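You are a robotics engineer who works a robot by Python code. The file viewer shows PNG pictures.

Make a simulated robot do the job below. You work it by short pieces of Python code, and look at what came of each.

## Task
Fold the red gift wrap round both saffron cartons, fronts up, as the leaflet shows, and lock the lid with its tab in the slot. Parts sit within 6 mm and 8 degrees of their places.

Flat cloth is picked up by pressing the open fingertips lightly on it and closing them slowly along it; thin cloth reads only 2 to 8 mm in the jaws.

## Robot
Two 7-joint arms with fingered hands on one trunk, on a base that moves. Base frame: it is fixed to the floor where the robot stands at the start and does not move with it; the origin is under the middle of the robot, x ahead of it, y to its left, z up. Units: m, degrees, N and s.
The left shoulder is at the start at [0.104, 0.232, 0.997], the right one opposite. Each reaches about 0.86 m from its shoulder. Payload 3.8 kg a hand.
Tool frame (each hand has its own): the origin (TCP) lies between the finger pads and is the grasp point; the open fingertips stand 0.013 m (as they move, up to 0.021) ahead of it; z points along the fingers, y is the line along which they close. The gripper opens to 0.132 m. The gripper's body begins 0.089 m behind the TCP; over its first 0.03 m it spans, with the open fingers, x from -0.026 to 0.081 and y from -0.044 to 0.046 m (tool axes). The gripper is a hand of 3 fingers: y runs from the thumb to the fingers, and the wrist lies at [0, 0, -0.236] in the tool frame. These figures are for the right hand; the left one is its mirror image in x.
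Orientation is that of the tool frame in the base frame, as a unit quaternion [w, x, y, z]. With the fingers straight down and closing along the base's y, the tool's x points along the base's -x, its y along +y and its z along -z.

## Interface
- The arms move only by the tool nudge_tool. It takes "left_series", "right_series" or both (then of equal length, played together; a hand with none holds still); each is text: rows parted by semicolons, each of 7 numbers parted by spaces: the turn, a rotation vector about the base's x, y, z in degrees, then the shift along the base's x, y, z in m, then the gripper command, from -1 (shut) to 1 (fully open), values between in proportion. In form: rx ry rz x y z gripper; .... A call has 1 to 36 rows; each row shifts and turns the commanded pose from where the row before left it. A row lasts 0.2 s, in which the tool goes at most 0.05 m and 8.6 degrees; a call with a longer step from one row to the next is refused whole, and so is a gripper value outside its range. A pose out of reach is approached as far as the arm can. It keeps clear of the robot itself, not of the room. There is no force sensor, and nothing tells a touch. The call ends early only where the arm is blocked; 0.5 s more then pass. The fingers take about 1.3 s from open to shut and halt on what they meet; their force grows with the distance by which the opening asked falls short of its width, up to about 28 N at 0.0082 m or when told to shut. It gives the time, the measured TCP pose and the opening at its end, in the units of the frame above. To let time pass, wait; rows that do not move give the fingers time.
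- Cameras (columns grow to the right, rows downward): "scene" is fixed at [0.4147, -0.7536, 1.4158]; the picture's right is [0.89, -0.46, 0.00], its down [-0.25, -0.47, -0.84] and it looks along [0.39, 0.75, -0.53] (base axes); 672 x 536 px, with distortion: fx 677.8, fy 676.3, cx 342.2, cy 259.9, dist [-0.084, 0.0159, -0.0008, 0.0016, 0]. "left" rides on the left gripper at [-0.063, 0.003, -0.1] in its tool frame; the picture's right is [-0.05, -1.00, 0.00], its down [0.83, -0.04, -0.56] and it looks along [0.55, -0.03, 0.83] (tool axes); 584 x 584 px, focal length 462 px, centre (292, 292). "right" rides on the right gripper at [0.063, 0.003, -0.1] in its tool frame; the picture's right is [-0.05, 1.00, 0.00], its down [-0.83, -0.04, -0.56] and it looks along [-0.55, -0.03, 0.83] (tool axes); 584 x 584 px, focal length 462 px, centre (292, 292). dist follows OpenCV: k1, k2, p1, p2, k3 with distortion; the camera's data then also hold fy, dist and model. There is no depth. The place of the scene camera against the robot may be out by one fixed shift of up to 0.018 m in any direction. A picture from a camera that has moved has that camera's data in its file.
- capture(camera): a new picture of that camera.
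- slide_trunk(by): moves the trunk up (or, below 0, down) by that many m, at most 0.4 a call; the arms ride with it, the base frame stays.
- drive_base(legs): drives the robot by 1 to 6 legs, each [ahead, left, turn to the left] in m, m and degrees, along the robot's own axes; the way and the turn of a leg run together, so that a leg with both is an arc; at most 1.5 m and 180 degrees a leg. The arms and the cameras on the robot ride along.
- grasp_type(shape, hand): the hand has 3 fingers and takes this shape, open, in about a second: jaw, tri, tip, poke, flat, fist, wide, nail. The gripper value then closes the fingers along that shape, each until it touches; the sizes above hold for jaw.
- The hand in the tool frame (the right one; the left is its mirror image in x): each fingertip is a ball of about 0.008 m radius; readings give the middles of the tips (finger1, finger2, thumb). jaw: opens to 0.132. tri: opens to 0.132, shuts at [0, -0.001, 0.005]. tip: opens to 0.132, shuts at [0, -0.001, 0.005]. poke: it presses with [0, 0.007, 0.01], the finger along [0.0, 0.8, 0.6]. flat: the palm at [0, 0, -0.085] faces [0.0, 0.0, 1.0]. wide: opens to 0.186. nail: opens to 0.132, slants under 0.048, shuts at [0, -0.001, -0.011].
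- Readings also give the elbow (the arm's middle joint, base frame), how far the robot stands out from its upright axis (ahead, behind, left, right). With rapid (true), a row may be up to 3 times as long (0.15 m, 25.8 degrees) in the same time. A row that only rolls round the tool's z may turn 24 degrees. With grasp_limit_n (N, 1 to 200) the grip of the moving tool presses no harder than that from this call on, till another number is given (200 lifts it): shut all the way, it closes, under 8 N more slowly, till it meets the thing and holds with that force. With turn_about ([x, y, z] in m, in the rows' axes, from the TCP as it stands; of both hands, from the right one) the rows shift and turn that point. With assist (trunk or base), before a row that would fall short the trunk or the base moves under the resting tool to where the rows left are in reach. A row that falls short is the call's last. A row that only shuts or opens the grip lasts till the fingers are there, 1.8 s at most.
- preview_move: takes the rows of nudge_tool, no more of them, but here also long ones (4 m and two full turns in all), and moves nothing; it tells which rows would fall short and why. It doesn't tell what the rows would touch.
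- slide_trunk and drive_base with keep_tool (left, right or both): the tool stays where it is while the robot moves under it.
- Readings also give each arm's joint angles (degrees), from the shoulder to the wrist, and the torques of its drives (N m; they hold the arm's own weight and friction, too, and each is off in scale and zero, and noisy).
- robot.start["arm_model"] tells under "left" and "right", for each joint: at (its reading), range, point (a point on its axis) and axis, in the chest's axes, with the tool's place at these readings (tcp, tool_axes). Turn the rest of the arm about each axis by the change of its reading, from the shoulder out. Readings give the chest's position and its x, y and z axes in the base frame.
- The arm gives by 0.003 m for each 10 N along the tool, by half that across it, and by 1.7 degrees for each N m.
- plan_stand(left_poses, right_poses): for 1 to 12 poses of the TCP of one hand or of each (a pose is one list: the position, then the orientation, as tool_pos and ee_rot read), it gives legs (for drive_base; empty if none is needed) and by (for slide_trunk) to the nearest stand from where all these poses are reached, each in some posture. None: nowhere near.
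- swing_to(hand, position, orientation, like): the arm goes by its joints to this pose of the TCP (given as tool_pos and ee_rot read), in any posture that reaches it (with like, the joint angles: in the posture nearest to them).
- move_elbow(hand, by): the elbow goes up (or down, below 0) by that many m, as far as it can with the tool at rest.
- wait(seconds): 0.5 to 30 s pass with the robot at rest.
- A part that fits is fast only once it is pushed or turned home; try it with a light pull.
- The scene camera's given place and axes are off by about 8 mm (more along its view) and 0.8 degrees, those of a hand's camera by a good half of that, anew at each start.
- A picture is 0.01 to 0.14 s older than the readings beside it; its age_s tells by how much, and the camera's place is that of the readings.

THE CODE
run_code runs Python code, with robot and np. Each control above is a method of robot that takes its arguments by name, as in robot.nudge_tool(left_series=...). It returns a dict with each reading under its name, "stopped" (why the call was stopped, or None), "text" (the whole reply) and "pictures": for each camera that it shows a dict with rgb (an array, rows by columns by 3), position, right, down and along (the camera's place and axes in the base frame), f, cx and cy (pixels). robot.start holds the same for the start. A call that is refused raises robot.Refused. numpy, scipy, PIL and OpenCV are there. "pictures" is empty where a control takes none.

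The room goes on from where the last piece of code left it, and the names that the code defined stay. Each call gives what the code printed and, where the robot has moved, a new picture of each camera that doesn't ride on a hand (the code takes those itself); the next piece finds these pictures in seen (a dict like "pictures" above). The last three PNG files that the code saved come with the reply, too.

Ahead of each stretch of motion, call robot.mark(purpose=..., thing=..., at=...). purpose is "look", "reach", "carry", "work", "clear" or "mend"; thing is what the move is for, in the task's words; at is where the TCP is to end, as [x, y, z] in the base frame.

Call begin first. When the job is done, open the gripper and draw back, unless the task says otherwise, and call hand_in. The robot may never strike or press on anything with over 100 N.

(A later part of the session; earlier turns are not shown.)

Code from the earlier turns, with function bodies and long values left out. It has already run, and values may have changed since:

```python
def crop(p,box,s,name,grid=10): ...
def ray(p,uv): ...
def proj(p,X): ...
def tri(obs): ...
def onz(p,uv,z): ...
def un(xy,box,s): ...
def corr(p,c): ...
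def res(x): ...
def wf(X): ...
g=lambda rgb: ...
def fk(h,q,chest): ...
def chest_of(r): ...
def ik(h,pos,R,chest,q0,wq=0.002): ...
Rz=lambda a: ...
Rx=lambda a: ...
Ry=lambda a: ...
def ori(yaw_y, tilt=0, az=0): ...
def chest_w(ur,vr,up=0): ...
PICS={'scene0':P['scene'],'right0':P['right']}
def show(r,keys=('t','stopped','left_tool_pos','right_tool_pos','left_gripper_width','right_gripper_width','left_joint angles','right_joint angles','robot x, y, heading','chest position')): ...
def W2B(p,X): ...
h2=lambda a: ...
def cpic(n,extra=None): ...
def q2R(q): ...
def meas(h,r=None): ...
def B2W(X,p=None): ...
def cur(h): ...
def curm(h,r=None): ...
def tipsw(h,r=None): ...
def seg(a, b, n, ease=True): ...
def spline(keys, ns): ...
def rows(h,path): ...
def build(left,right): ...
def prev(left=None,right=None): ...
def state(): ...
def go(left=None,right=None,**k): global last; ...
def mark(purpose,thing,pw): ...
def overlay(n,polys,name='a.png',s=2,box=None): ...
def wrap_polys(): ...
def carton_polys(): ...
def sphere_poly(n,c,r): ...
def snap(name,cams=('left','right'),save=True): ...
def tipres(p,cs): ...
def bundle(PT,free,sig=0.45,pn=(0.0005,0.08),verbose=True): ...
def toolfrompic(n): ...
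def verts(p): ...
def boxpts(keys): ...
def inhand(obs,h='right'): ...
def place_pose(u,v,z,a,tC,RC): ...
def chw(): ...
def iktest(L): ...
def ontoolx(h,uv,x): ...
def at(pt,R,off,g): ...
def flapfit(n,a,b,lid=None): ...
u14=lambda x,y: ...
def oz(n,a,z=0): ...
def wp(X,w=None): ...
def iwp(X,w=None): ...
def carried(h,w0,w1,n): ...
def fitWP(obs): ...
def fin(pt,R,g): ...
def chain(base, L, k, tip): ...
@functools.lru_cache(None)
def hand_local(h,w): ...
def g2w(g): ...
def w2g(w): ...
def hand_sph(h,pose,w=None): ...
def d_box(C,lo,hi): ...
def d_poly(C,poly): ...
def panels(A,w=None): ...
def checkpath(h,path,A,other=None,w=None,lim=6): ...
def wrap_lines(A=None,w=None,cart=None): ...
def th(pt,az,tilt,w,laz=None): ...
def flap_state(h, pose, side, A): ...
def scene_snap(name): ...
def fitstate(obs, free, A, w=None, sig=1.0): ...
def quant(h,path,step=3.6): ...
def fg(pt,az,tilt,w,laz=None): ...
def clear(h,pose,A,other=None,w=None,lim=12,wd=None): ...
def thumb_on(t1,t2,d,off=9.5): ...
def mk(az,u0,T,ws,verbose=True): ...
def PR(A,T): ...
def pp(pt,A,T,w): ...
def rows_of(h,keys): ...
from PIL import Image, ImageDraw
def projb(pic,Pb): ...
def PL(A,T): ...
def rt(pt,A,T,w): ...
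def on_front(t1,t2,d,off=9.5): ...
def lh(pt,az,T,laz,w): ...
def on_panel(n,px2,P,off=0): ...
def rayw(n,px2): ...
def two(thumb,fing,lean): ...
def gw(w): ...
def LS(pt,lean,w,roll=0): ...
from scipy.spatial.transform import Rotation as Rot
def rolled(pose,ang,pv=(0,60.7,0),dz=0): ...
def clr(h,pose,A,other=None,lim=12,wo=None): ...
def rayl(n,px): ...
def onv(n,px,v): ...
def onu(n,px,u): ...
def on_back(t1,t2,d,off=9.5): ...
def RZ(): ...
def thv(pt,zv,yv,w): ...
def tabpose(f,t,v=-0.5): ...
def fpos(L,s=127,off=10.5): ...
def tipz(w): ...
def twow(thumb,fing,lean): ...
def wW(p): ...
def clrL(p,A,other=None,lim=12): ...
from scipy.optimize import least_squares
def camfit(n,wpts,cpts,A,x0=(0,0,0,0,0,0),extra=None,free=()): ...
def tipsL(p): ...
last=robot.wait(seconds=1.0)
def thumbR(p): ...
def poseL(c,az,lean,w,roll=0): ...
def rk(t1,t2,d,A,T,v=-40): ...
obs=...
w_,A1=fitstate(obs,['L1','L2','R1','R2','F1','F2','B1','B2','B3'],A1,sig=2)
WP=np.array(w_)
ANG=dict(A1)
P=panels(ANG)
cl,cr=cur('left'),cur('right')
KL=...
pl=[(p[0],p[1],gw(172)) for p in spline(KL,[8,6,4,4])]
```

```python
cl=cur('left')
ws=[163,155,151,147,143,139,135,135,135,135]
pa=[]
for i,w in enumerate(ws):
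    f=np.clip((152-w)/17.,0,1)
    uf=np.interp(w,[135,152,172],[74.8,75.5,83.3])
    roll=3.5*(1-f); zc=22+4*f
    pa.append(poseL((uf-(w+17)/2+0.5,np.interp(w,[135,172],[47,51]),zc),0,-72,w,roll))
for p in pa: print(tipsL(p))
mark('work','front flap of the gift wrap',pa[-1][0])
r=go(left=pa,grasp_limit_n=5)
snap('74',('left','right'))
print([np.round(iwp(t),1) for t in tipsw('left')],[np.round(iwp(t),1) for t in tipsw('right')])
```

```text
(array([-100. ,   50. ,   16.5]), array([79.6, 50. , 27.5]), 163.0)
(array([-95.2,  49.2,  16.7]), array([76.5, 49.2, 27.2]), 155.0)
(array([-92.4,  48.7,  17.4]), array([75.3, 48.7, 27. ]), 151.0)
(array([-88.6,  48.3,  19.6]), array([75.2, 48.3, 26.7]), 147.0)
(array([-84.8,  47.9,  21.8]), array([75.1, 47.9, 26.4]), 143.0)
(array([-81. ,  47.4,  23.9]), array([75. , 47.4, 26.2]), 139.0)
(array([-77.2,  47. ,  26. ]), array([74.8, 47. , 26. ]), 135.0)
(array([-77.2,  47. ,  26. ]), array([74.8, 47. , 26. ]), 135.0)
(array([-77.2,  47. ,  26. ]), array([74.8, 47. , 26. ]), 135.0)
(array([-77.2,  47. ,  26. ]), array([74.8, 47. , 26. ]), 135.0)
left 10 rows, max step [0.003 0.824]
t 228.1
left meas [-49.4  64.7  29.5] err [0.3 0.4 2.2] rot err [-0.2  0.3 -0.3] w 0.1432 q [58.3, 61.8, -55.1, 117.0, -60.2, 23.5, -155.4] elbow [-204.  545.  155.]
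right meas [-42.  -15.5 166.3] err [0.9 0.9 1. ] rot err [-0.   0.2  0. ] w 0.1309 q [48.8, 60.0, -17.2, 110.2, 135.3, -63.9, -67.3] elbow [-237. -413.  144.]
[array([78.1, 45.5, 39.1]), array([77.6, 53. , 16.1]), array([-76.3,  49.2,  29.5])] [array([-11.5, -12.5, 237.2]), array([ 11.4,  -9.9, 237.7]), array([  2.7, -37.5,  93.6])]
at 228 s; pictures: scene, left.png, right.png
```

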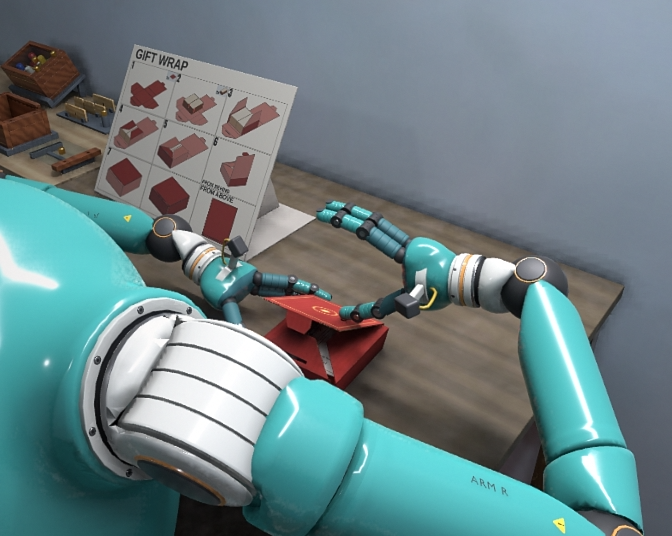

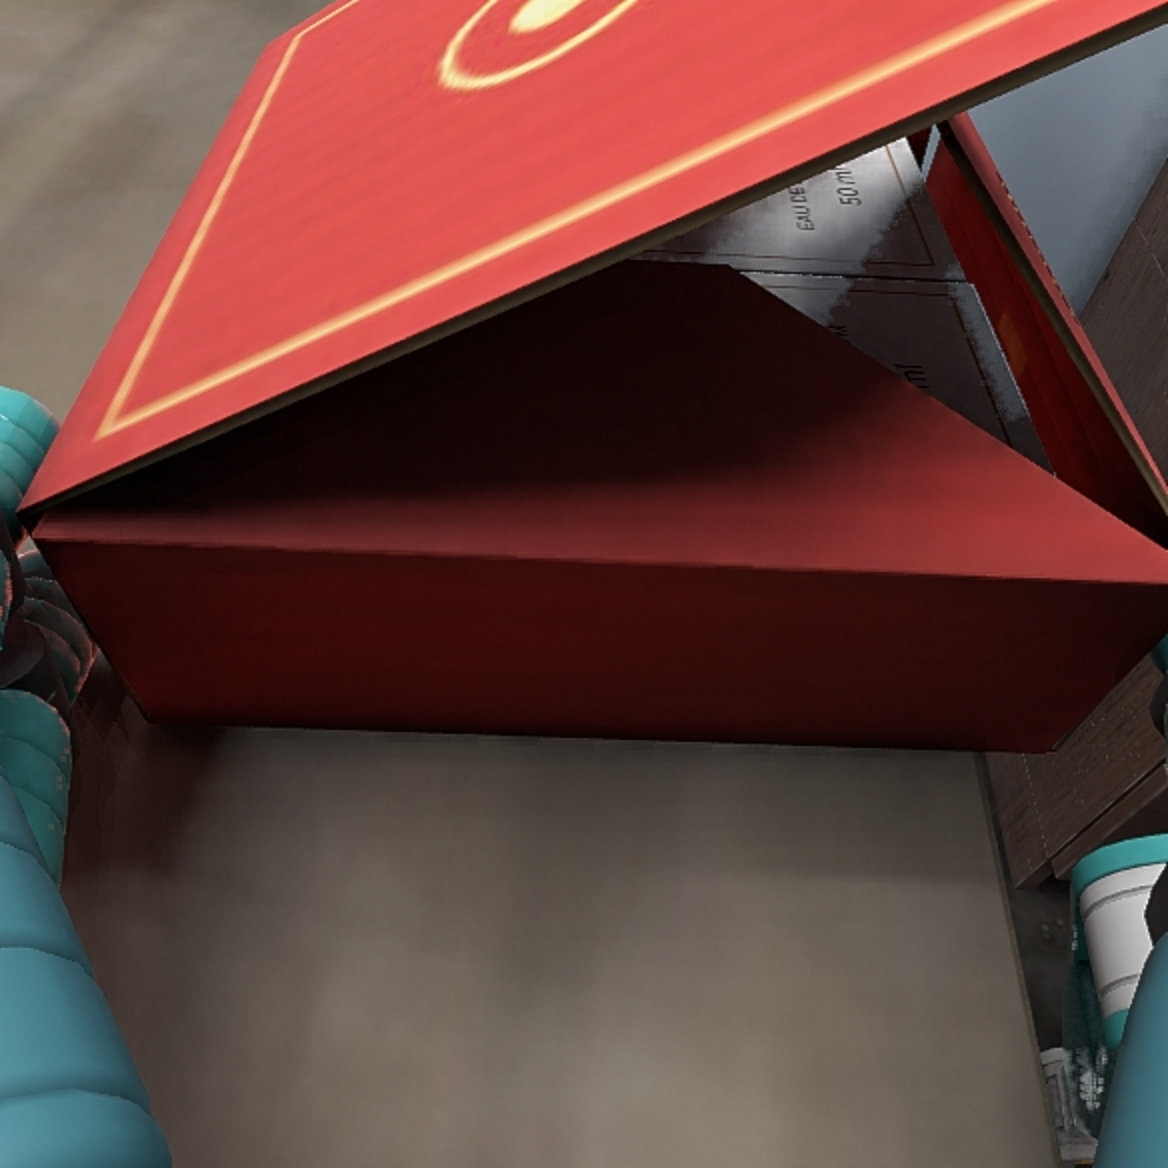

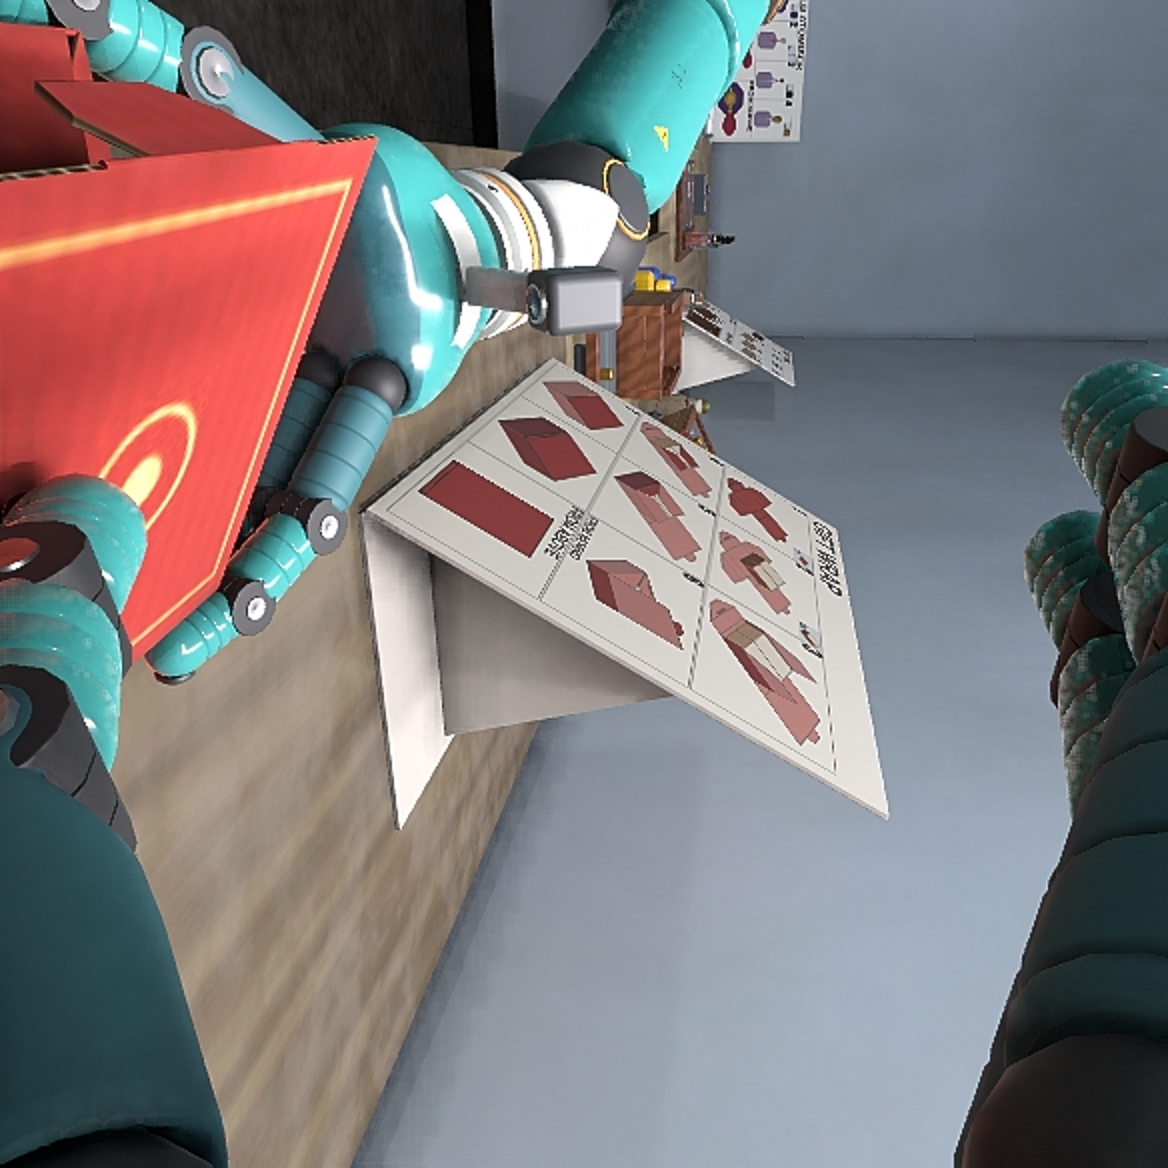

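```python
obs=[('left74','L1',1,(148,721)),('left74','L1',0,(1055,750)),('left74','L2',1,(33,538)),('left74','L2',3,(729,265)),('left74','B2',1,(18,511)),('left74','B2',0,(268,45)),('left74','F2',0,(962,113)),
('right74','B2',2,(374,138)),('right74','B3',3,(38,83)),('right74','F2',1,(78,35))]
A1=dict(ANG);A1.update(F1=88)
w_,A1=fitstate(obs,['L1','L2','F1','B1','B2','B3'],A1,sig=2)
WP=np.array(w_); y=WP[2]; ANG=dict(A1)
print([np.round(iwp(t),1) for t in tipsw('left')],[np.round(iwp(t),1) for t in tipsw('right')])
def camR(pose,X):
    P_,R_=pose[0],pose[1]; o=P_+R_@np.array([63,3,-100.]); d=(wp(X)-o)@R_
    a=d@np.array([-0.55,-0.03,0.83]); return np.round([292+462*(d@np.array([-0.05,1,0]))/a,292+462*(d@np.array([-0.83,-0.04,-0.56]))/a]).tolist()
Lp=cur('left'); AA=dict(ANG);AA.update(B1=90,B2=75)
for A,T,w,v in [(90,62,96,-30),(85,62,96,-30),(90,68,84,-30),(85,70,70,-30),(80,70,70,-25)]:
    p=rt([-25.5,v,80.8],A,T,w); q=rt([-31,v,66],A,T,w)
    print((A,T,w,v),'cam',np.round(iwp(p[0]+p[1]@np.array([63,3,-100.]))),[camR(p,X) for X in [(-59,-20,47),(-59,20,47),(-59,-13,58)]],[camR(q,X) for X in [(-59,-20,47),(-59,20,47)]],clr('right',p,AA,Lp,lim=25,wo=132))
    iktest([('right','',q[0],q[1])])
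```

```text
WP [-46.8  13.9   3.5] {'L1': 89.5, 'L2': 82.8, 'F1': 89.0, 'B1': 89.9, 'B2': 61.6, 'B3': 89.8} res [ 1.8  2.1 -2.3  2.4  0.  -0.   0.1  0.  -0.1 -0.6  0.6 -1.6 -0.3 -3.8  0.5  0.5 -0.5 -0.1 -0.  -0.5]
[array([79.2, 44.7, 39.1]), array([78.7, 52.2, 16.1]), array([-75.3,  48.8,  29.5])] [array([-10.7, -13.1, 237.2]), array([ 12.3, -10.6, 237.7]), array([  3.5, -38.1,  93.6])]
(90, 62, 96, -30) cam [-89. -94. 183.] [[-17.0, 130.0], [97.0, 98.0], [32.0, 126.0]] [[26.0, 155.0], [134.0, 119.0]] {'F2': (10.9, 'thumb'), 'B2': (0.7, 'thumb'), 'B3': (23.3, 'thumb')}
right  [ 50.  68. -24. 127. 114. -53. -46.] 0.0 0.0 [-246. -435.  177.]
(85, 62, 96, -30) cam [-94. -88. 183.] [[-29.0, 130.0], [86.0, 87.0], [20.0, 124.0]] [[16.0, 155.0], [124.0, 107.0]] {'F2': (10.9, 'thumb'), 'B2': (0.7, 'thumb'), 'B3': (23.3, 'thumb')}
right  [ 48.  69. -23. 130. 109. -49. -40.] 0.0 0.0 [-256. -440.  180.]
(90, 68, 84, -30) cam [ -89. -106.  170.] [[-10.0, 132.0], [95.0, 99.0], [42.0, 127.0]] [[39.0, 156.0], [135.0, 118.0]] {'F2': (10.9, 'thumb'), 'B2': (0.7, 'thumb'), 'B3': (23.3, 'thumb')}
right  [ 44.  67. -21. 124. 120. -52. -56.] 0.0 0.0 [-266. -437.  162.]
(85, 70, 70, -30) cam [ -95. -106.  161.] [[1.0, 132.0], [100.0, 87.0], [54.0, 124.0]] [[54.0, 156.0], [143.0, 106.0]] {'F2': (10.9, 'thumb'), 'B2': (-1.6, 'thumb'), 'B3': (23.3, 'thumb')}
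right  [ 39.  68. -20. 126. 119. -46. -56.] 0.0 0.0 [-286. -444.  160.]
(80, 70, 70, -25) cam [-102.  -94.  161.] [[-25.0, 142.0], [78.0, 81.0], [29.0, 131.0]] [[32.0, 166.0], [125.0, 101.0]] {'F2': (8.1, 'thumb'), 'B2': (-2.3, 'thumb'), 'B3': (22.0, 'thumb')}
right  [ 37.  69. -20. 130. 113. -39. -49.] 0.0 0.0 [-293. -450.  165.]
at 228 s; pictures: none, as the robot has not moved
```

```python
for A,T,w,v in [(90,62,90,-40),(92,58,90,-40),(90,60,80,-40),(90,55,96,-40),(95,60,84,-40)]:
    p=rt([-25.5,v,78.5],A,T,w); q=rt([-31,v,66],A,T,w)
    print((A,T,w,v),'cam',np.round(iwp(p[0]+p[1]@np.array([63,3,-100.]))),[camR(p,X) for X in [(-59,-20,47),(-59,20,47),(-60,-13,55)]],[camR(q,X) for X in [(-59,-20,47),(-59,20,47)]],clr('right',p,AA,Lp,lim=25,wo=132))
    iktest([('right','',q[0],q[1])])
```

```text
(90, 62, 90, -40) cam [ -89. -105.  178.] [[32.0, 121.0], [132.0, 92.0], [70.0, 113.0]] [[68.0, 144.0], [163.0, 111.0]] {'R2': (24.4, 'thumb'), 'F2': (16.7, 'thumb'), 'B2': (-1.5, 'thumb')}
right  [ 48.  69. -23. 126. 116. -53. -49.] 0.0 0.0 [-254. -440.  181.]
(92, 58, 90, -40) cam [ -86. -100.  182.] [[46.0, 121.0], [149.0, 97.0], [83.0, 115.0]] [[78.0, 145.0], [178.0, 117.0]] {'R2': (24.4, 'thumb'), 'F2': (16.7, 'thumb'), 'B2': (-1.5, 'thumb')}
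right  [ 52.  69. -25. 126. 113. -57. -46.] 0.0 0.0 [-239. -434.  185.]
(90, 60, 80, -40) cam [ -89. -104.  176.] [[54.0, 119.0], [153.0, 91.0], [91.0, 112.0]] [[89.0, 143.0], [184.0, 110.0]] {'R2': (24.4, 'thumb'), 'F2': (16.7, 'thumb'), 'B2': (-1.5, 'thumb')}
right  [ 49.  70. -23. 126. 114. -54. -47.] 0.0 0.0 [-251. -440.  183.]
(90, 55, 96, -40) cam [-88. -91. 188.] [[39.0, 119.0], [147.0, 92.0], [75.0, 112.0]] [[70.0, 143.0], [175.0, 112.0]] {'R2': (24.4, 'thumb'), 'F2': (16.7, 'thumb'), 'B2': (-1.5, 'thumb')}
right  [ 54.  69. -25. 128. 108. -57. -39.] 0.0 0.0 [-232. -432.  189.]
(95, 60, 84, -40) cam [ -83. -108.  178.] [[58.0, 124.0], [156.0, 106.0], [95.0, 119.0]] [[90.0, 147.0], [185.0, 125.0]] {'R2': (24.4, 'thumb'), 'F2': (16.7, 'thumb'), 'B2': (-1.5, 'thumb')}
right  [ 52.  68. -24. 123. 117. -59. -52.] 0.0 0.0 [-240. -432.  179.]
at 228 s; pictures: none, as the robot has not moved
```

```python
cr=cur('right'); t0=thumbR(cr); print(t0)
pr=[]
n=11
for i in range(1,n+1):
    t=i/n; t=0.5*t+0.5*(3*t*t-2*t**3)
    w=130-48*i/n
    pr.append(rt(t0*(1-t)+np.array([-26,-40,78.5])*t,96-6*t,80-20*t,w))
mark('work','lid of the gift wrap',pr[-1][0])
r=go(right=pr)
snap('75',('left','right'))
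print([np.round(iwp(t),1) for t in tipsw('left')],[np.round(iwp(t),1) for t in tipsw('right')])
Image.fromarray(PICS['right75']['rgb']).crop((0,20,240,220)).resize((1200,1000),Image.BICUBIC).save('a.png')
```

```text
[  3.  -39.4  91.4]
right 11 rows, max step [0.005 2.369]
t 230.9
left meas [-49.3  65.1  29.6] err [0.3 0.7 2.3] rot err [-0.1  0.4 -0.4] w 0.1334 q [58.4, 61.9, -55.1, 117.1, -60.2, 23.5, -155.3] elbow [-206.  546.  154.]
right meas [-69.9  -6.2 125. ] err [ 1.8 -0.3  0.9] rot err [0.1 0.  0.3] w 0.083 q [53.0, 71.9, -25.9, 125.4, 117.2, -53.1, -47.9] elbow [-242. -442.  200.]
[array([77.8, 42.6, 39.7]), array([76.3, 50.6, 16.3]), array([-72.6,  48.4,  29.2])] [array([-36.8,  10.4, 164.2]), array([-12.1,  10.3, 165.3]), array([-23.9, -42.2,  77.5])]
at 231 s; pictures: scene, left.png, right.png, a.png
```

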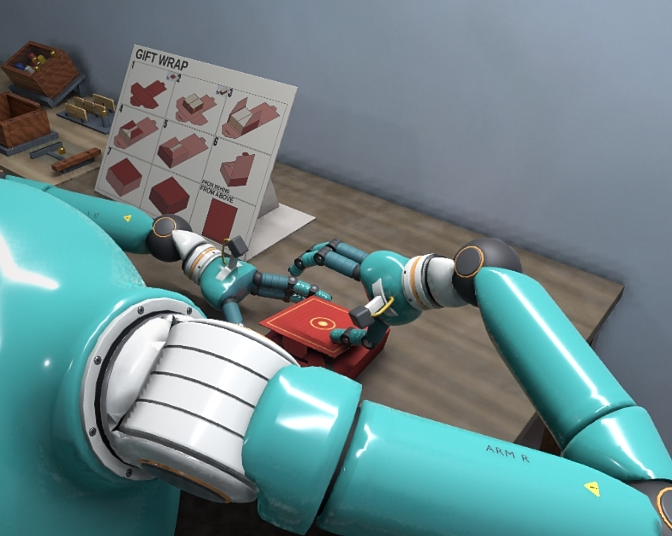

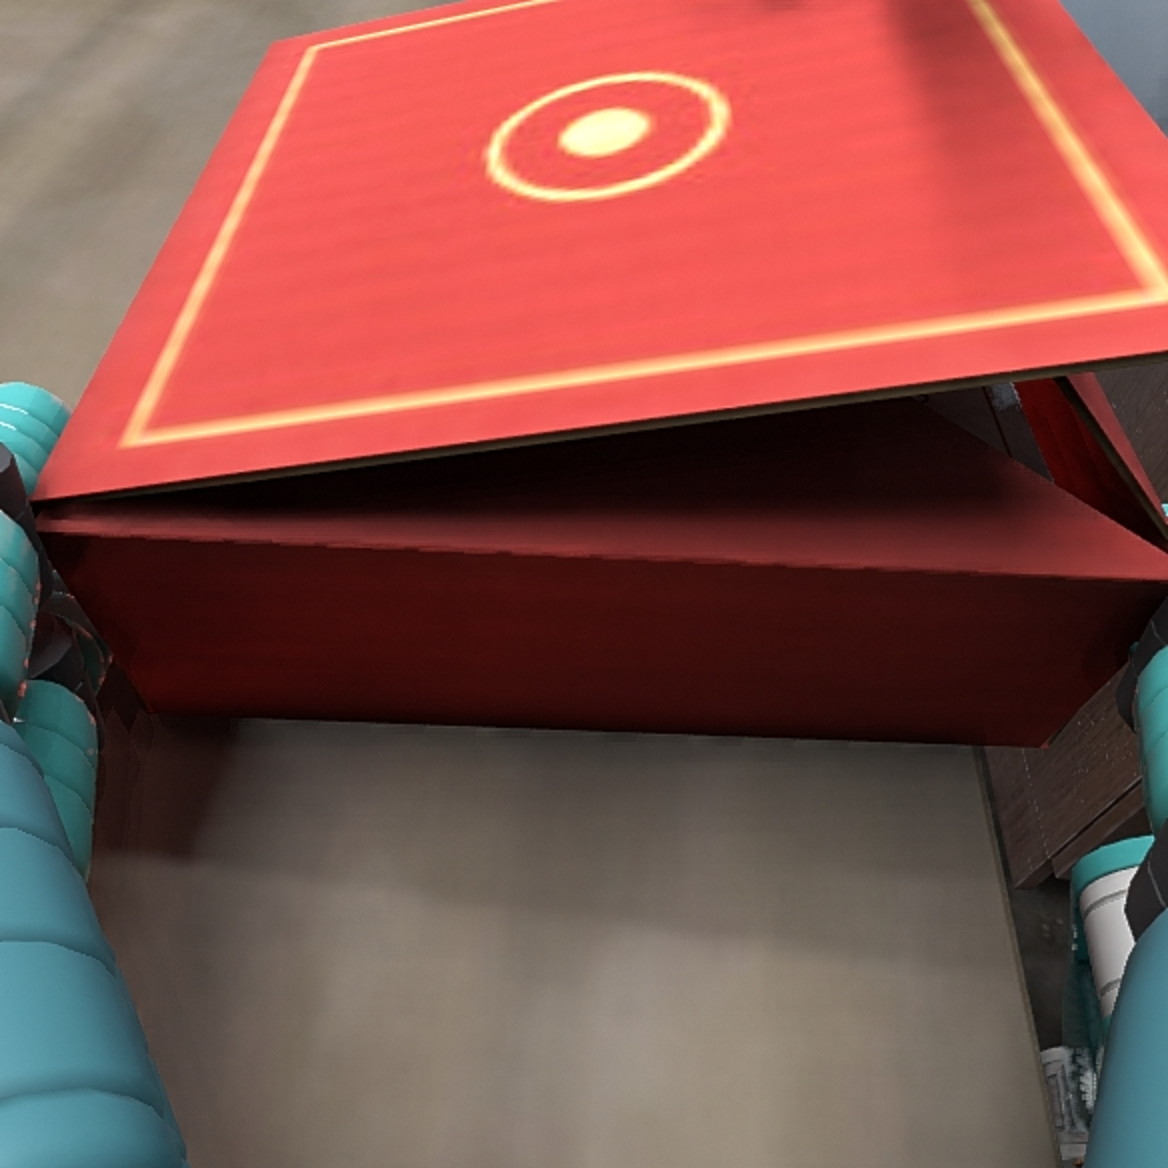

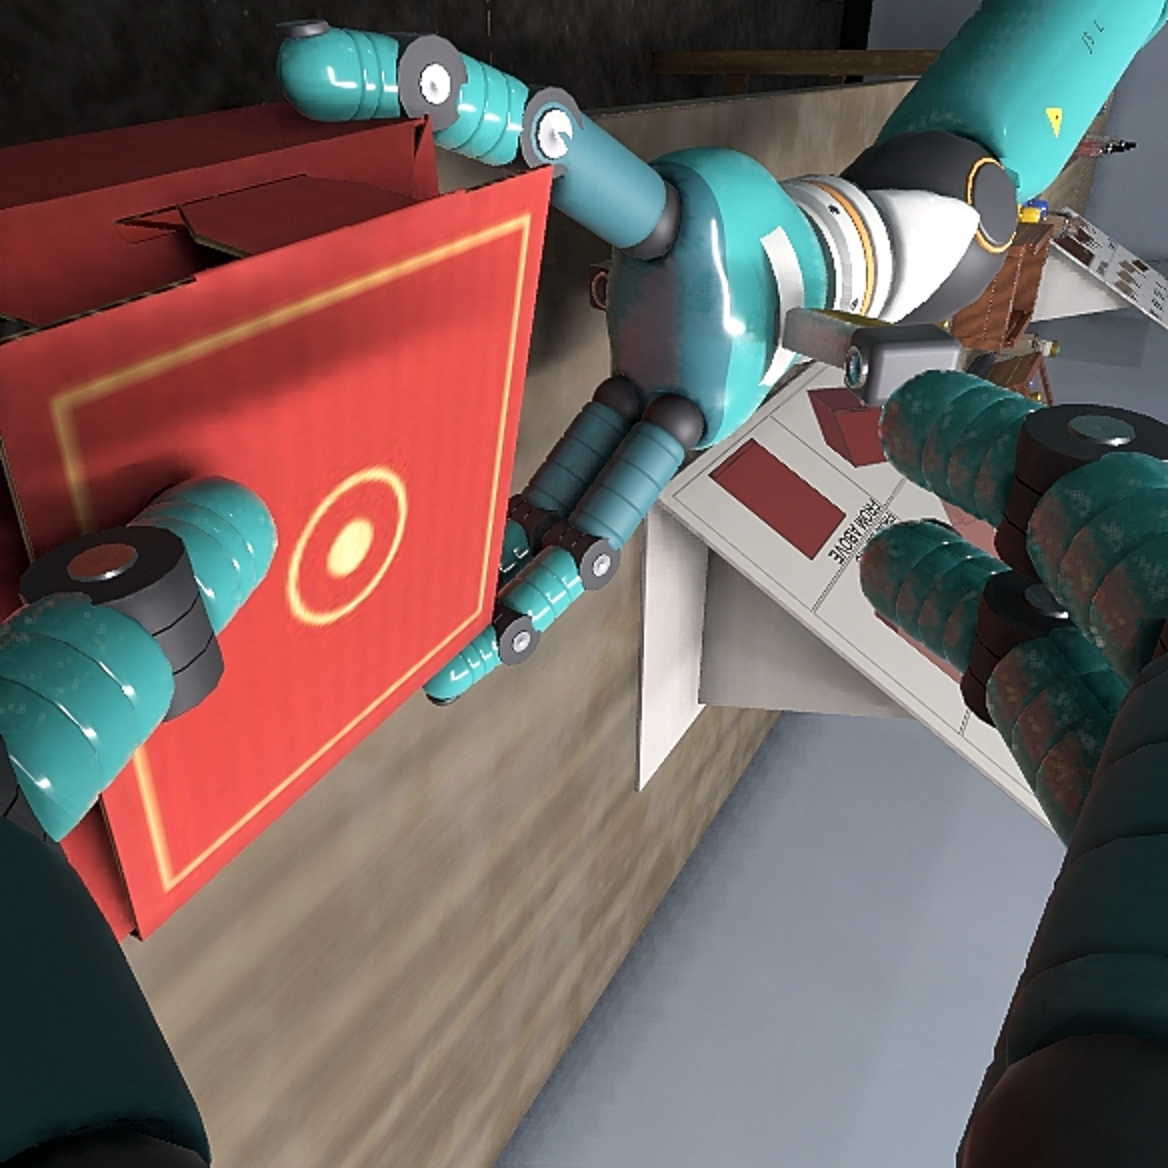

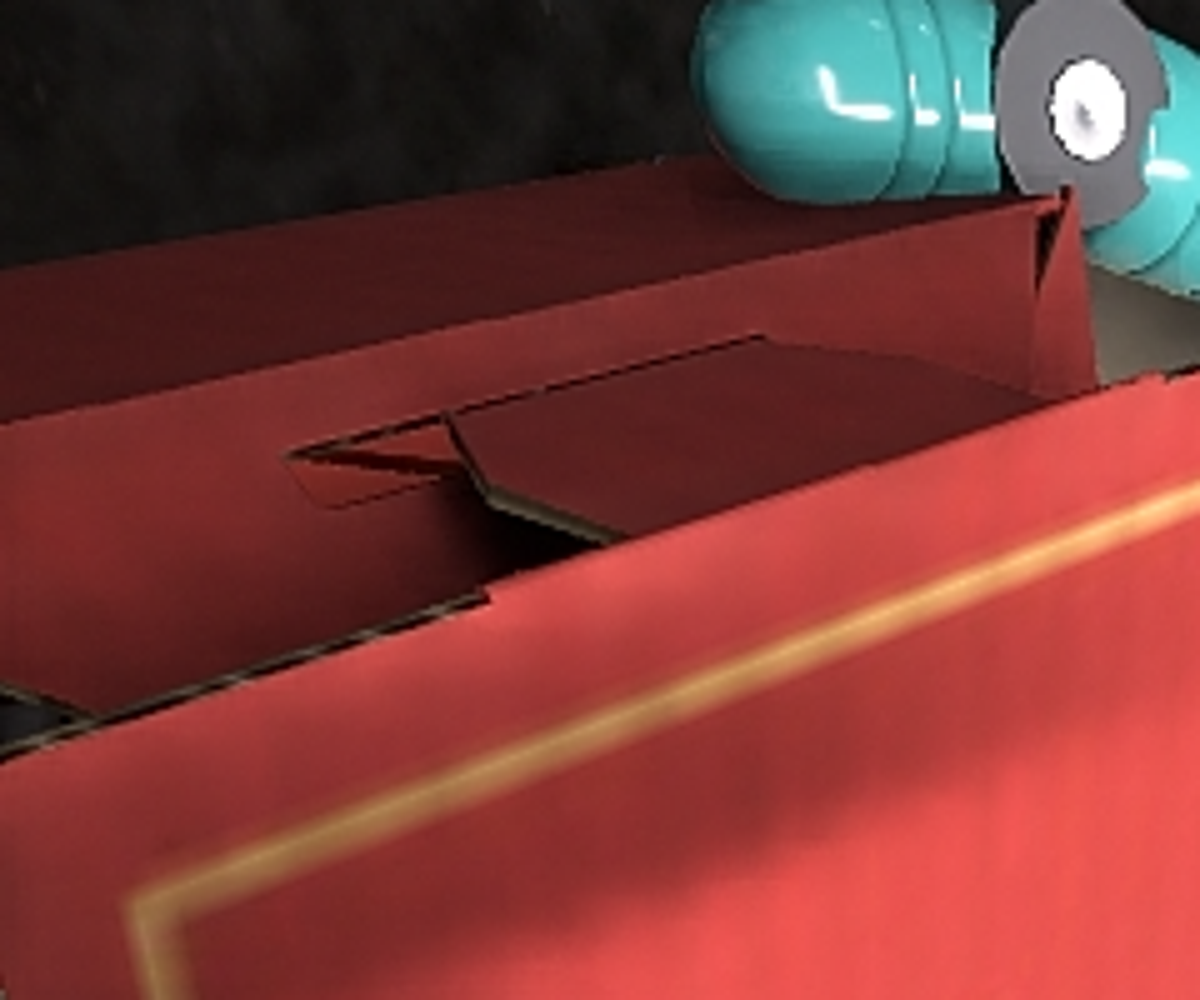

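```python
def ptF(A,d,v,off=0.65):
    t1,t2=A['F1'],A['F2']; u,z=on_front(t1,t2,d,off); return np.array([u,v,z])
def ptL(A,d,v,off=0.65):
    u,z=on_back(A['B1'],A['B2'],d,off); return np.array([u,v,z])
def ptT(A,d,v,off=0.65):
    u,z=on_back(A['B1'],A['B2'],125.8,0); ph=np.radians(A['B1']+A['B2']+A['B3'])
    return np.array([u+d*np.cos(ph)+off*np.sin(ph),v,z+d*np.sin(ph)-off*np.cos(ph)])
def relfit(n,pts,lines,A,free,prior=None):
    o0,_=rayl(n,(584,584)); rays={}
    for f,p in pts: rays[p]=rayl(n,p)[1]
    for f,g,p in lines: rays[p]=rayl(n,p)[1]
    def res(x):
        Rr=Rot.from_rotvec(np.radians(x[3:6])).as_matrix(); AA=dict(A); AA.update({k:x[6+i] for i,k in enumerate(free)}); out=[]; o=o0+x[:3]
        for f,p in pts:
            X=f(AA)-o; d=Rr@rays[p]; d/=np.linalg.norm(d); out+=list(np.cross(X/np.linalg.norm(X),d)*924/1.5)
        for f,g,p in lines:
            nn=np.cross(f(AA)-o,g(AA)-o); nn/=np.linalg.norm(nn); d=Rr@rays[p]; d/=np.linalg.norm(d); out.append(nn@d*924/1.5)
        pr_=[(AA[k]-m)/s for k,(m,s) in (prior or {}).items()]
        return np.r_[out,pr_,x[:3]/2.5,x[3:6]/0.8]
    s=least_squares(res,np.r_[np.zeros(6),[A[k] for k in free]]); x=s.x; AA=dict(A); AA.update({k:round(float(x[6+i]),1) for i,k in enumerate(free)})
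    cov=np.linalg.inv(s.jac.T@s.jac)
    print('corr',np.round(x[:6],2),{k:(AA[k],round(float(np.sqrt(cov[6+i,6+i])),1)) for i,k in enumerate(free)}); print('res',np.round(s.fun[:-6]*1.5,1)); return AA
pts=[(lambda A:ptF(A,5.6,-20.5),(114,222.8)),(lambda A:ptF(A,5.6,20.5),(306,174)),(lambda A:ptF(A,9.6,-20.5),(132,244)),(lambda A:ptT(A,21.8,-13),(179.5,205.5)),(lambda A:ptT(A,21.8,13),(309,176)),
(lambda A:ptF(A,0,60.2),(425,119)),(lambda A:ptL(A,125.8,60.2),(551,167)),(lambda A:ptL(A,125.8,-60.2),(-2,345)),(lambda A:ptL(A,0,-60.2),(140,939)),(lambda A:ptL(A,0,60.2),(494,622))]
bf=(lambda A:np.array([-66.3,-60,0]),lambda A:np.array([-66.3,60,0]))
lines=[(*bf,(0,147)),(*bf,(280,102)),(lambda A:ptF(A,0,-60),lambda A:ptF(A,0,60),(0,210))]
A1=dict(ANG);A1.update(F1=91,F2=52,B1=90,B2=76,B3=92)
A1=relfit('right75',pts,lines,A1,['F1','F2','B1','B2','B3'],prior={'B1':(90,1.5)})
print('tab tip mid',np.round(ptT(A1,21.8,0,0),1),'slot lips',np.round(ptF(A1,5.6,0),1),np.round(ptF(A1,9.6,0),1),'alpha',180-A1['B1']-A1['B2'])
def land(A):
    for b2 in np.arange(A['B2'],90,0.1):
        B=dict(A);B['B2']=b2
        # slot flap pushed down by the lid
        for f2 in np.arange(A['F2'],95,0.2):
            B['F2']=f2; tp=ptF(B,40.4,0); c=np.array(on_back(B['B1'],b2,0,0)); ph=np.radians(B['B1']+b2)
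            if (tp[[0,2]]-c)@np.array([np.sin(ph),-np.cos(ph)])<-0.65: break
        t=ptT(B,21.8,0,0); o=ptF(B,0,0); e=(ptF(B,10,0)-o)/10; nn=np.array([-e[2],0,e[0]])
        if (t-o)@nn<0.3: return dict(alpha=round(180-B['B1']-b2,1),flap=round(180-B['F1']-f2,1),along=round(float((t-o)@e),1))
for f1 in (A1['F1'],90,88,86,84):
    B=dict(A1);B['F1']=f1; print(f1,land(B))
```

```text
corr [ 2.9  -2.99 -0.68  0.69 -0.07  0.73] {'F1': (92.6, 0.5), 'F2': (55.3, 3.7), 'B1': (89.4, 0.5), 'B2': (77.3, 0.5), 'B3': (93.0, 0.8)}
res [-2.3 -0.3 -0.7 -0.1  1.2  1.1 -0.1  1.2  0.8 -5.4  0.7 -0.5  3.  -0.2  0.4  2.   0.2  0.6 -2.2  0.5  0.2  4.7 -0.9  0.9 -2.2  2.  -1.7  2.3 -2.4 -0.5  0.3
 -0.8  2.5 -0.6]
tab tip mid [-60.1   0.   54. ] slot lips [-59.3   0.   46.8] [-55.9   0.   48.9] alpha 13.299999999999997
92.6 {'alpha': np.float64(9.6), 'flap': np.float64(26.1), 'along': 4.2}
90 {'alpha': np.float64(10.2), 'flap': np.float64(28.5), 'along': 6.5}
88 {'alpha': np.float64(10.8), 'flap': np.float64(31.1), 'along': 8.6}
86 {'alpha': np.float64(11.5), 'flap': np.float64(34.3), 'along': 10.8}
84 {'alpha': np.float64(12.8), 'flap': np.float64(40.7), 'along': 14.0}
at 231 s; pictures: none, as the robot has not moved
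```

```python
ANG.update(A1)
print(last['left_fingertips'])
cl,cr=cur('left'),cur('right')
uu=RZ()@np.array([1,0,0.])
pl=[(cl[0]+4.5*uu,cl[1],cl[2]),(cl[0]+4.5*uu,cl[1],gw(139)),(cl[0]+4.5*uu,cl[1],gw(139))]
pr=[(cr[0]+[0,0,3],cr[1],cr[2])]*3
mark('work','slot of the front flap',pl[-1][0])
r=go(left=pl,right=pr)
snap('76',('right',))
print(last['left_fingertips'])
print([np.round(iwp(t),1) for t in tipsw('left')],[np.round(iwp(t),1) for t in tipsw('right')])
Image.fromarray(PICS['right76']['rgb']).crop((0,20,240,220)).resize((1200,1000),Image.BICUBIC).save('a.png')
```

```text
[[-0.0126, 0.0771, 0.0043], [0.0122, 0.0757, 0.0039], [-0.0002, -0.0733, 0.0035]]
left 3 rows, max step [0.004 0.   ]
right 3 rows, max step [0.003 0.   ]
t 232.4
left meas [-45.1  65.2  28.8] err [0.1 0.5 1.5] rot err [-0.2  0.3 -0.3] w 0.1373 q [58.6, 61.5, -54.8, 116.2, -59.9, 24.1, -155.5] elbow [-200.  546.  152.]
right meas [-70.6  -6.1 127.7] err [ 1.1 -0.1  0.6] rot err [0.1 0.  0.3] w 0.0814 q [53.2, 72.1, -25.7, 125.5, 117.4, -53.1, -47.6] elbow [-242. -443.  202.]
[[-0.0125, 0.0789, 0.0023], [0.0125, 0.0785, 0.0028], [0.0, -0.0778, 0.0024]]
[array([83.9, 44.5, 39.6]), array([83.4, 51.7, 15.7]), array([-72.9,  49.3,  28.4])] [array([-37.5,  10.6, 166.9]), array([-12.8,  10.5, 168. ]), array([-25. , -39.9,  83. ])]
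at 232 s; pictures: scene, right.png, a.png
```

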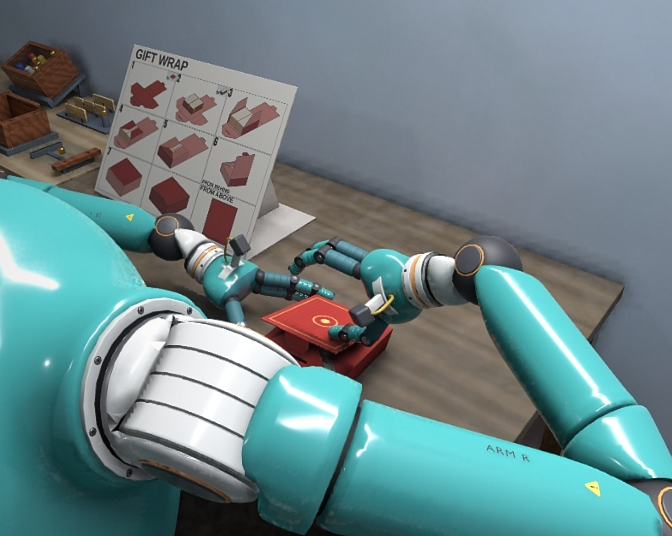

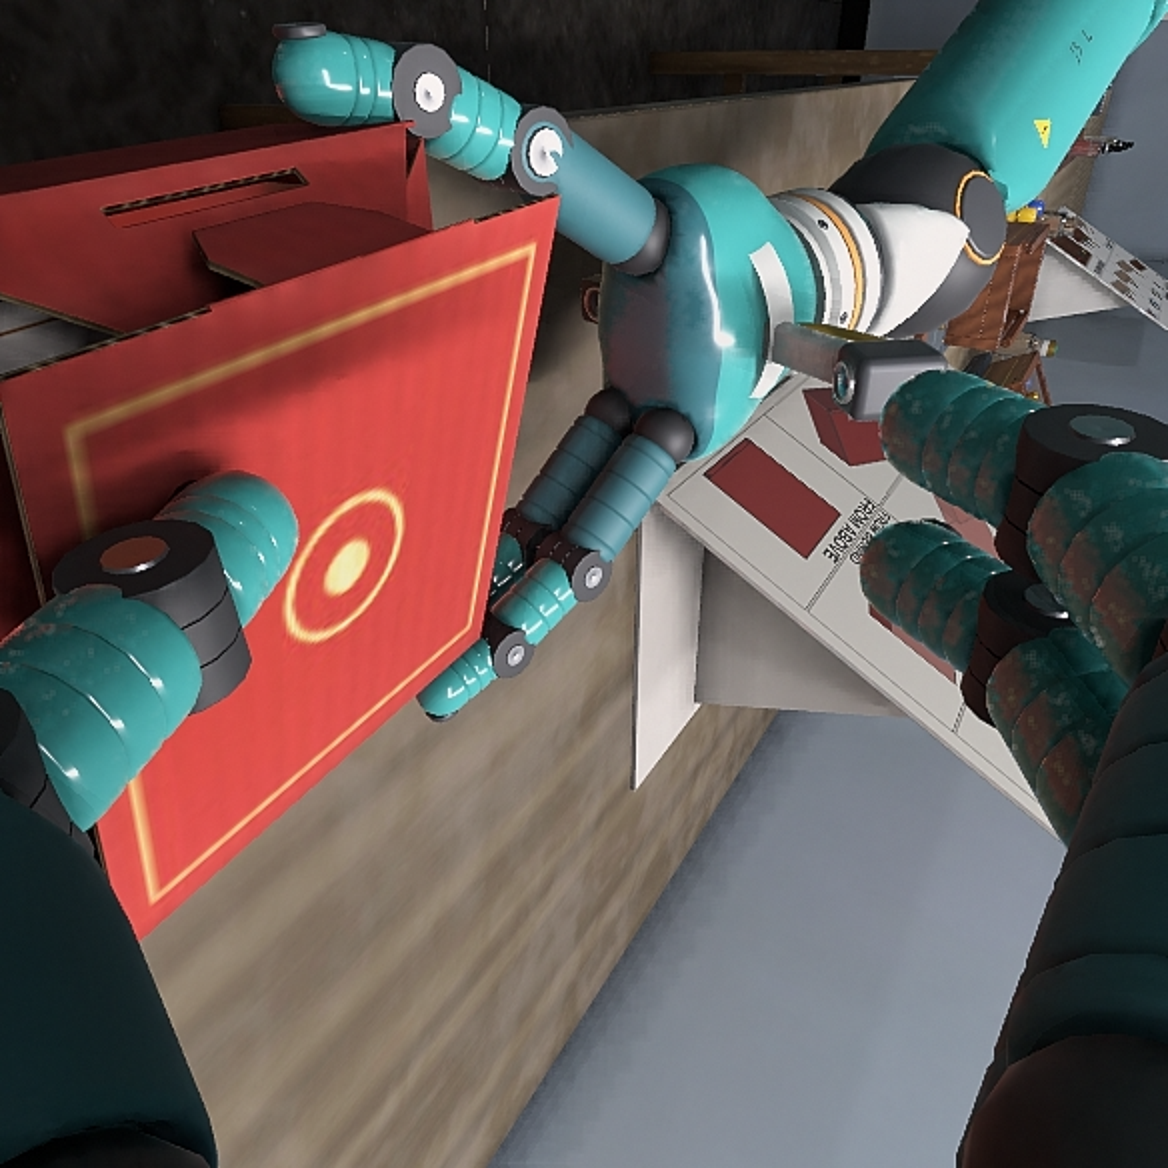

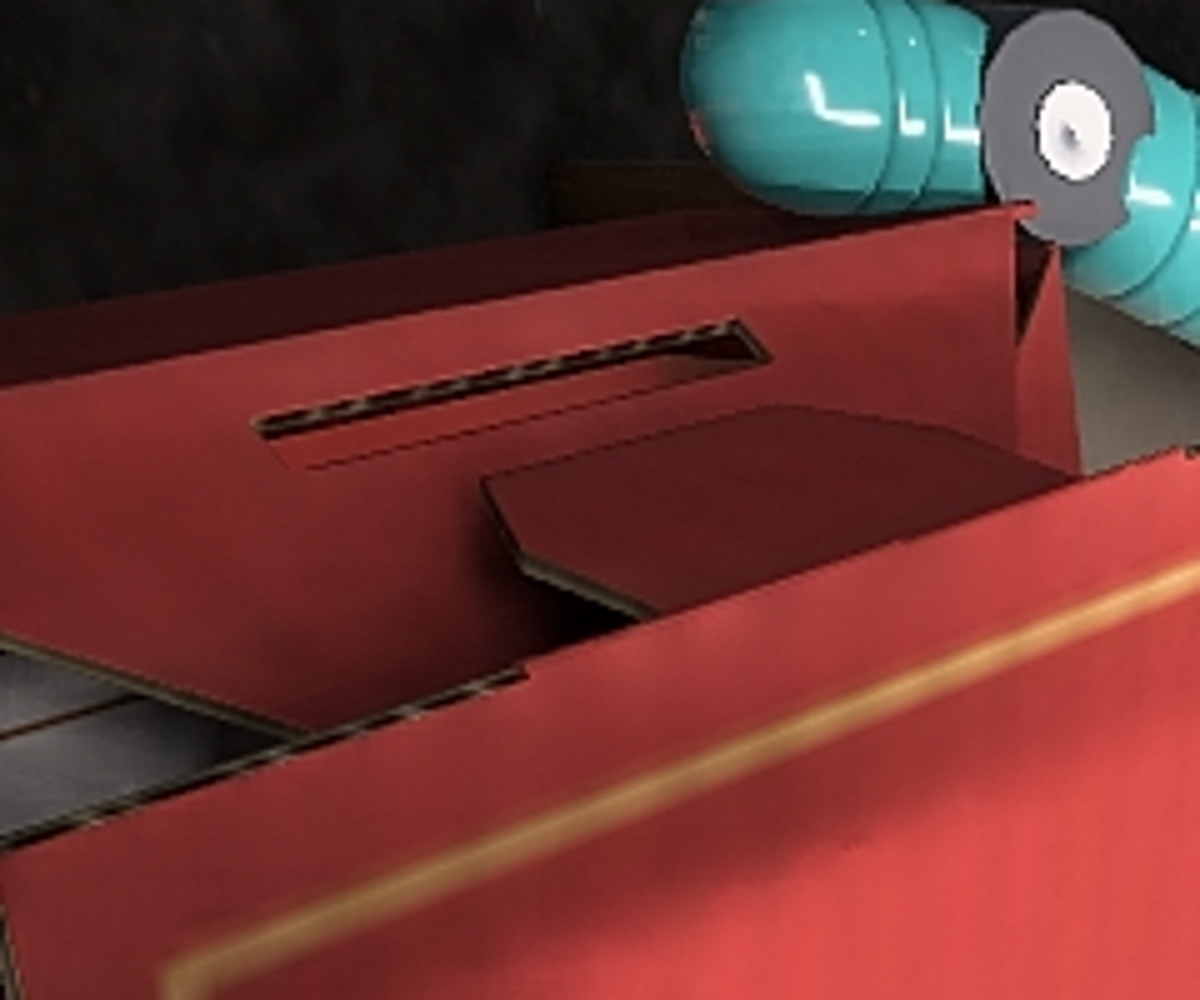

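```python
WP=WP+np.r_[(4*uu)[:2],0]; y=WP[2]
pts=[(lambda A:ptF(A,5.6,-20.5),(100.8,209.6)),(lambda A:ptF(A,5.6,20.5),(295.2,168)),(lambda A:ptF(A,9.6,-20.5),(118,228.8)),(lambda A:ptF(A,9.6,20.5),(310,184)),(lambda A:ptT(A,21.8,-13),(194,232)),(lambda A:ptT(A,21.8,13),(314,201.2)),
(lambda A:ptF(A,0,60.2),(414.8,122)),(lambda A:ptL(A,125.8,60.2),(557,197)),(lambda A:ptL(A,125.8,-60.2),(2,380)),(lambda A:ptL(A,0,-60.2),(140,940)),(lambda A:ptL(A,0,60.2),(481,637))]
lines=[(*bf,(0,167)),(*bf,(260,125)),(lambda A:ptF(A,0,-60),lambda A:ptF(A,0,60),(0,195))]
A1=dict(ANG);A1.update(F1=85,F2=52,B2=74)
A1=relfit('right76',pts,lines,A1,['F1','F2','B1','B2','B3'],prior={'B1':(90,1.5)})
print('tab tip mid',np.round(ptT(A1,21.8,0,0),1),'slot lips',np.round(ptF(A1,5.6,0),1),np.round(ptF(A1,9.6,0),1),'alpha',180-A1['B1']-A1['B2'])
for f1 in (A1['F1'],A1['F1']+1,A1['F1']+2,A1['F1']+3,A1['F1']+4):
    B=dict(A1);B['F1']=f1; print(f1,land(B))
```

```text
corr [ 4.93 -2.27  3.37 -0.12  0.41  1.23] {'F1': (87.5, 0.5), 'F2': (47.3, 2.7), 'B1': (88.4, 0.5), 'B2': (76.5, 0.5), 'B3': (91.9, 0.8)}
res [-1.7 -0.1 -0.4 -0.6  0.3  0.2 -1.6  0.7  0.2  0.1  0.8  0.8 -0.6 -0.4 -0.4  1.5  0.1  0.4  2.2 -1.2 -1.2  0.2 -0.1 -0.2  0.1  1.2  0.6  3.4 -1.1  3.3 -3.
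 -0.8 -4.2 -0.2 -0.9  0.5 -1.6]
tab tip mid [-59.4   0.   58. ] slot lips [-64.1   0.   47.7] [-61.3   0.   50.5] alpha 15.099999999999994
87.5 {'alpha': np.float64(11.1), 'flap': np.float64(32.6), 'along': 9.6}
88.5 {'alpha': np.float64(10.8), 'flap': np.float64(31.2), 'along': 8.6}
89.5 {'alpha': np.float64(10.5), 'flap': np.float64(29.8), 'along': 7.6}
90.5 {'alpha': np.float64(10.2), 'flap': np.float64(28.6), 'along': 6.6}
91.5 {'alpha': np.float64(10.0), 'flap': np.float64(27.8), 'along': 5.7}
at 232 s; pictures: none, as the robot has not moved
```

```python
ANG.update(A1)
cr=cur('right')
pr=seg(cr,(cr[0]-4*uu+[0,0,-14],cr[1],cr[2]),7)
mark('work','tab of the lid into the slot',pr[-1][0])
r=go(right=pr)
snap('77',('right',))
print(last['left_fingertips'],last['right_fingertips'])
print([np.round(iwp(t),1) for t in tipsw('left')],[np.round(iwp(t),1) for t in tipsw('right')])
Image.fromarray(PICS['right77']['rgb']).crop((0,20,240,220)).resize((1200,1000),Image.BICUBIC).save('a.png')
```

```text
right 7 rows, max step [0.003 0.   ]
t 234.3
left meas [-45.1  65.4  28.8] err [0.1 0.8 1.5] rot err [-0.2  0.3 -0.3] w 0.1374 q [58.6, 61.5, -54.7, 116.2, -59.8, 24.2, -155.5] elbow [-200.  546.  152.]
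right meas [-74.1  -6.3 113.9] err [ 1.5 -0.1  0.8] rot err [0.1 0.  0.3] w 0.0809 q [51.5, 71.4, -26.4, 125.7, 116.1, -52.3, -48.7] elbow [-247. -443.  194.]
[[-0.0125, 0.0789, 0.0023], [0.0125, 0.0785, 0.0028], [0.0003, -0.0765, 0.0028]] [[0.0124, 0.0485, 0.0058], [-0.0123, 0.0494, 0.005], [0.0002, -0.0494, 0.0037]]
[array([79.9, 44.6, 39.5]), array([79.4, 51.8, 15.6]), array([-75.6,  49.3,  28.1])] [array([-45.1,  10.6, 153.1]), array([-20.4,  10.5, 154.2]), array([-32.6, -39.9,  69.2])]
at 234 s; pictures: scene, right.png, a.png
```

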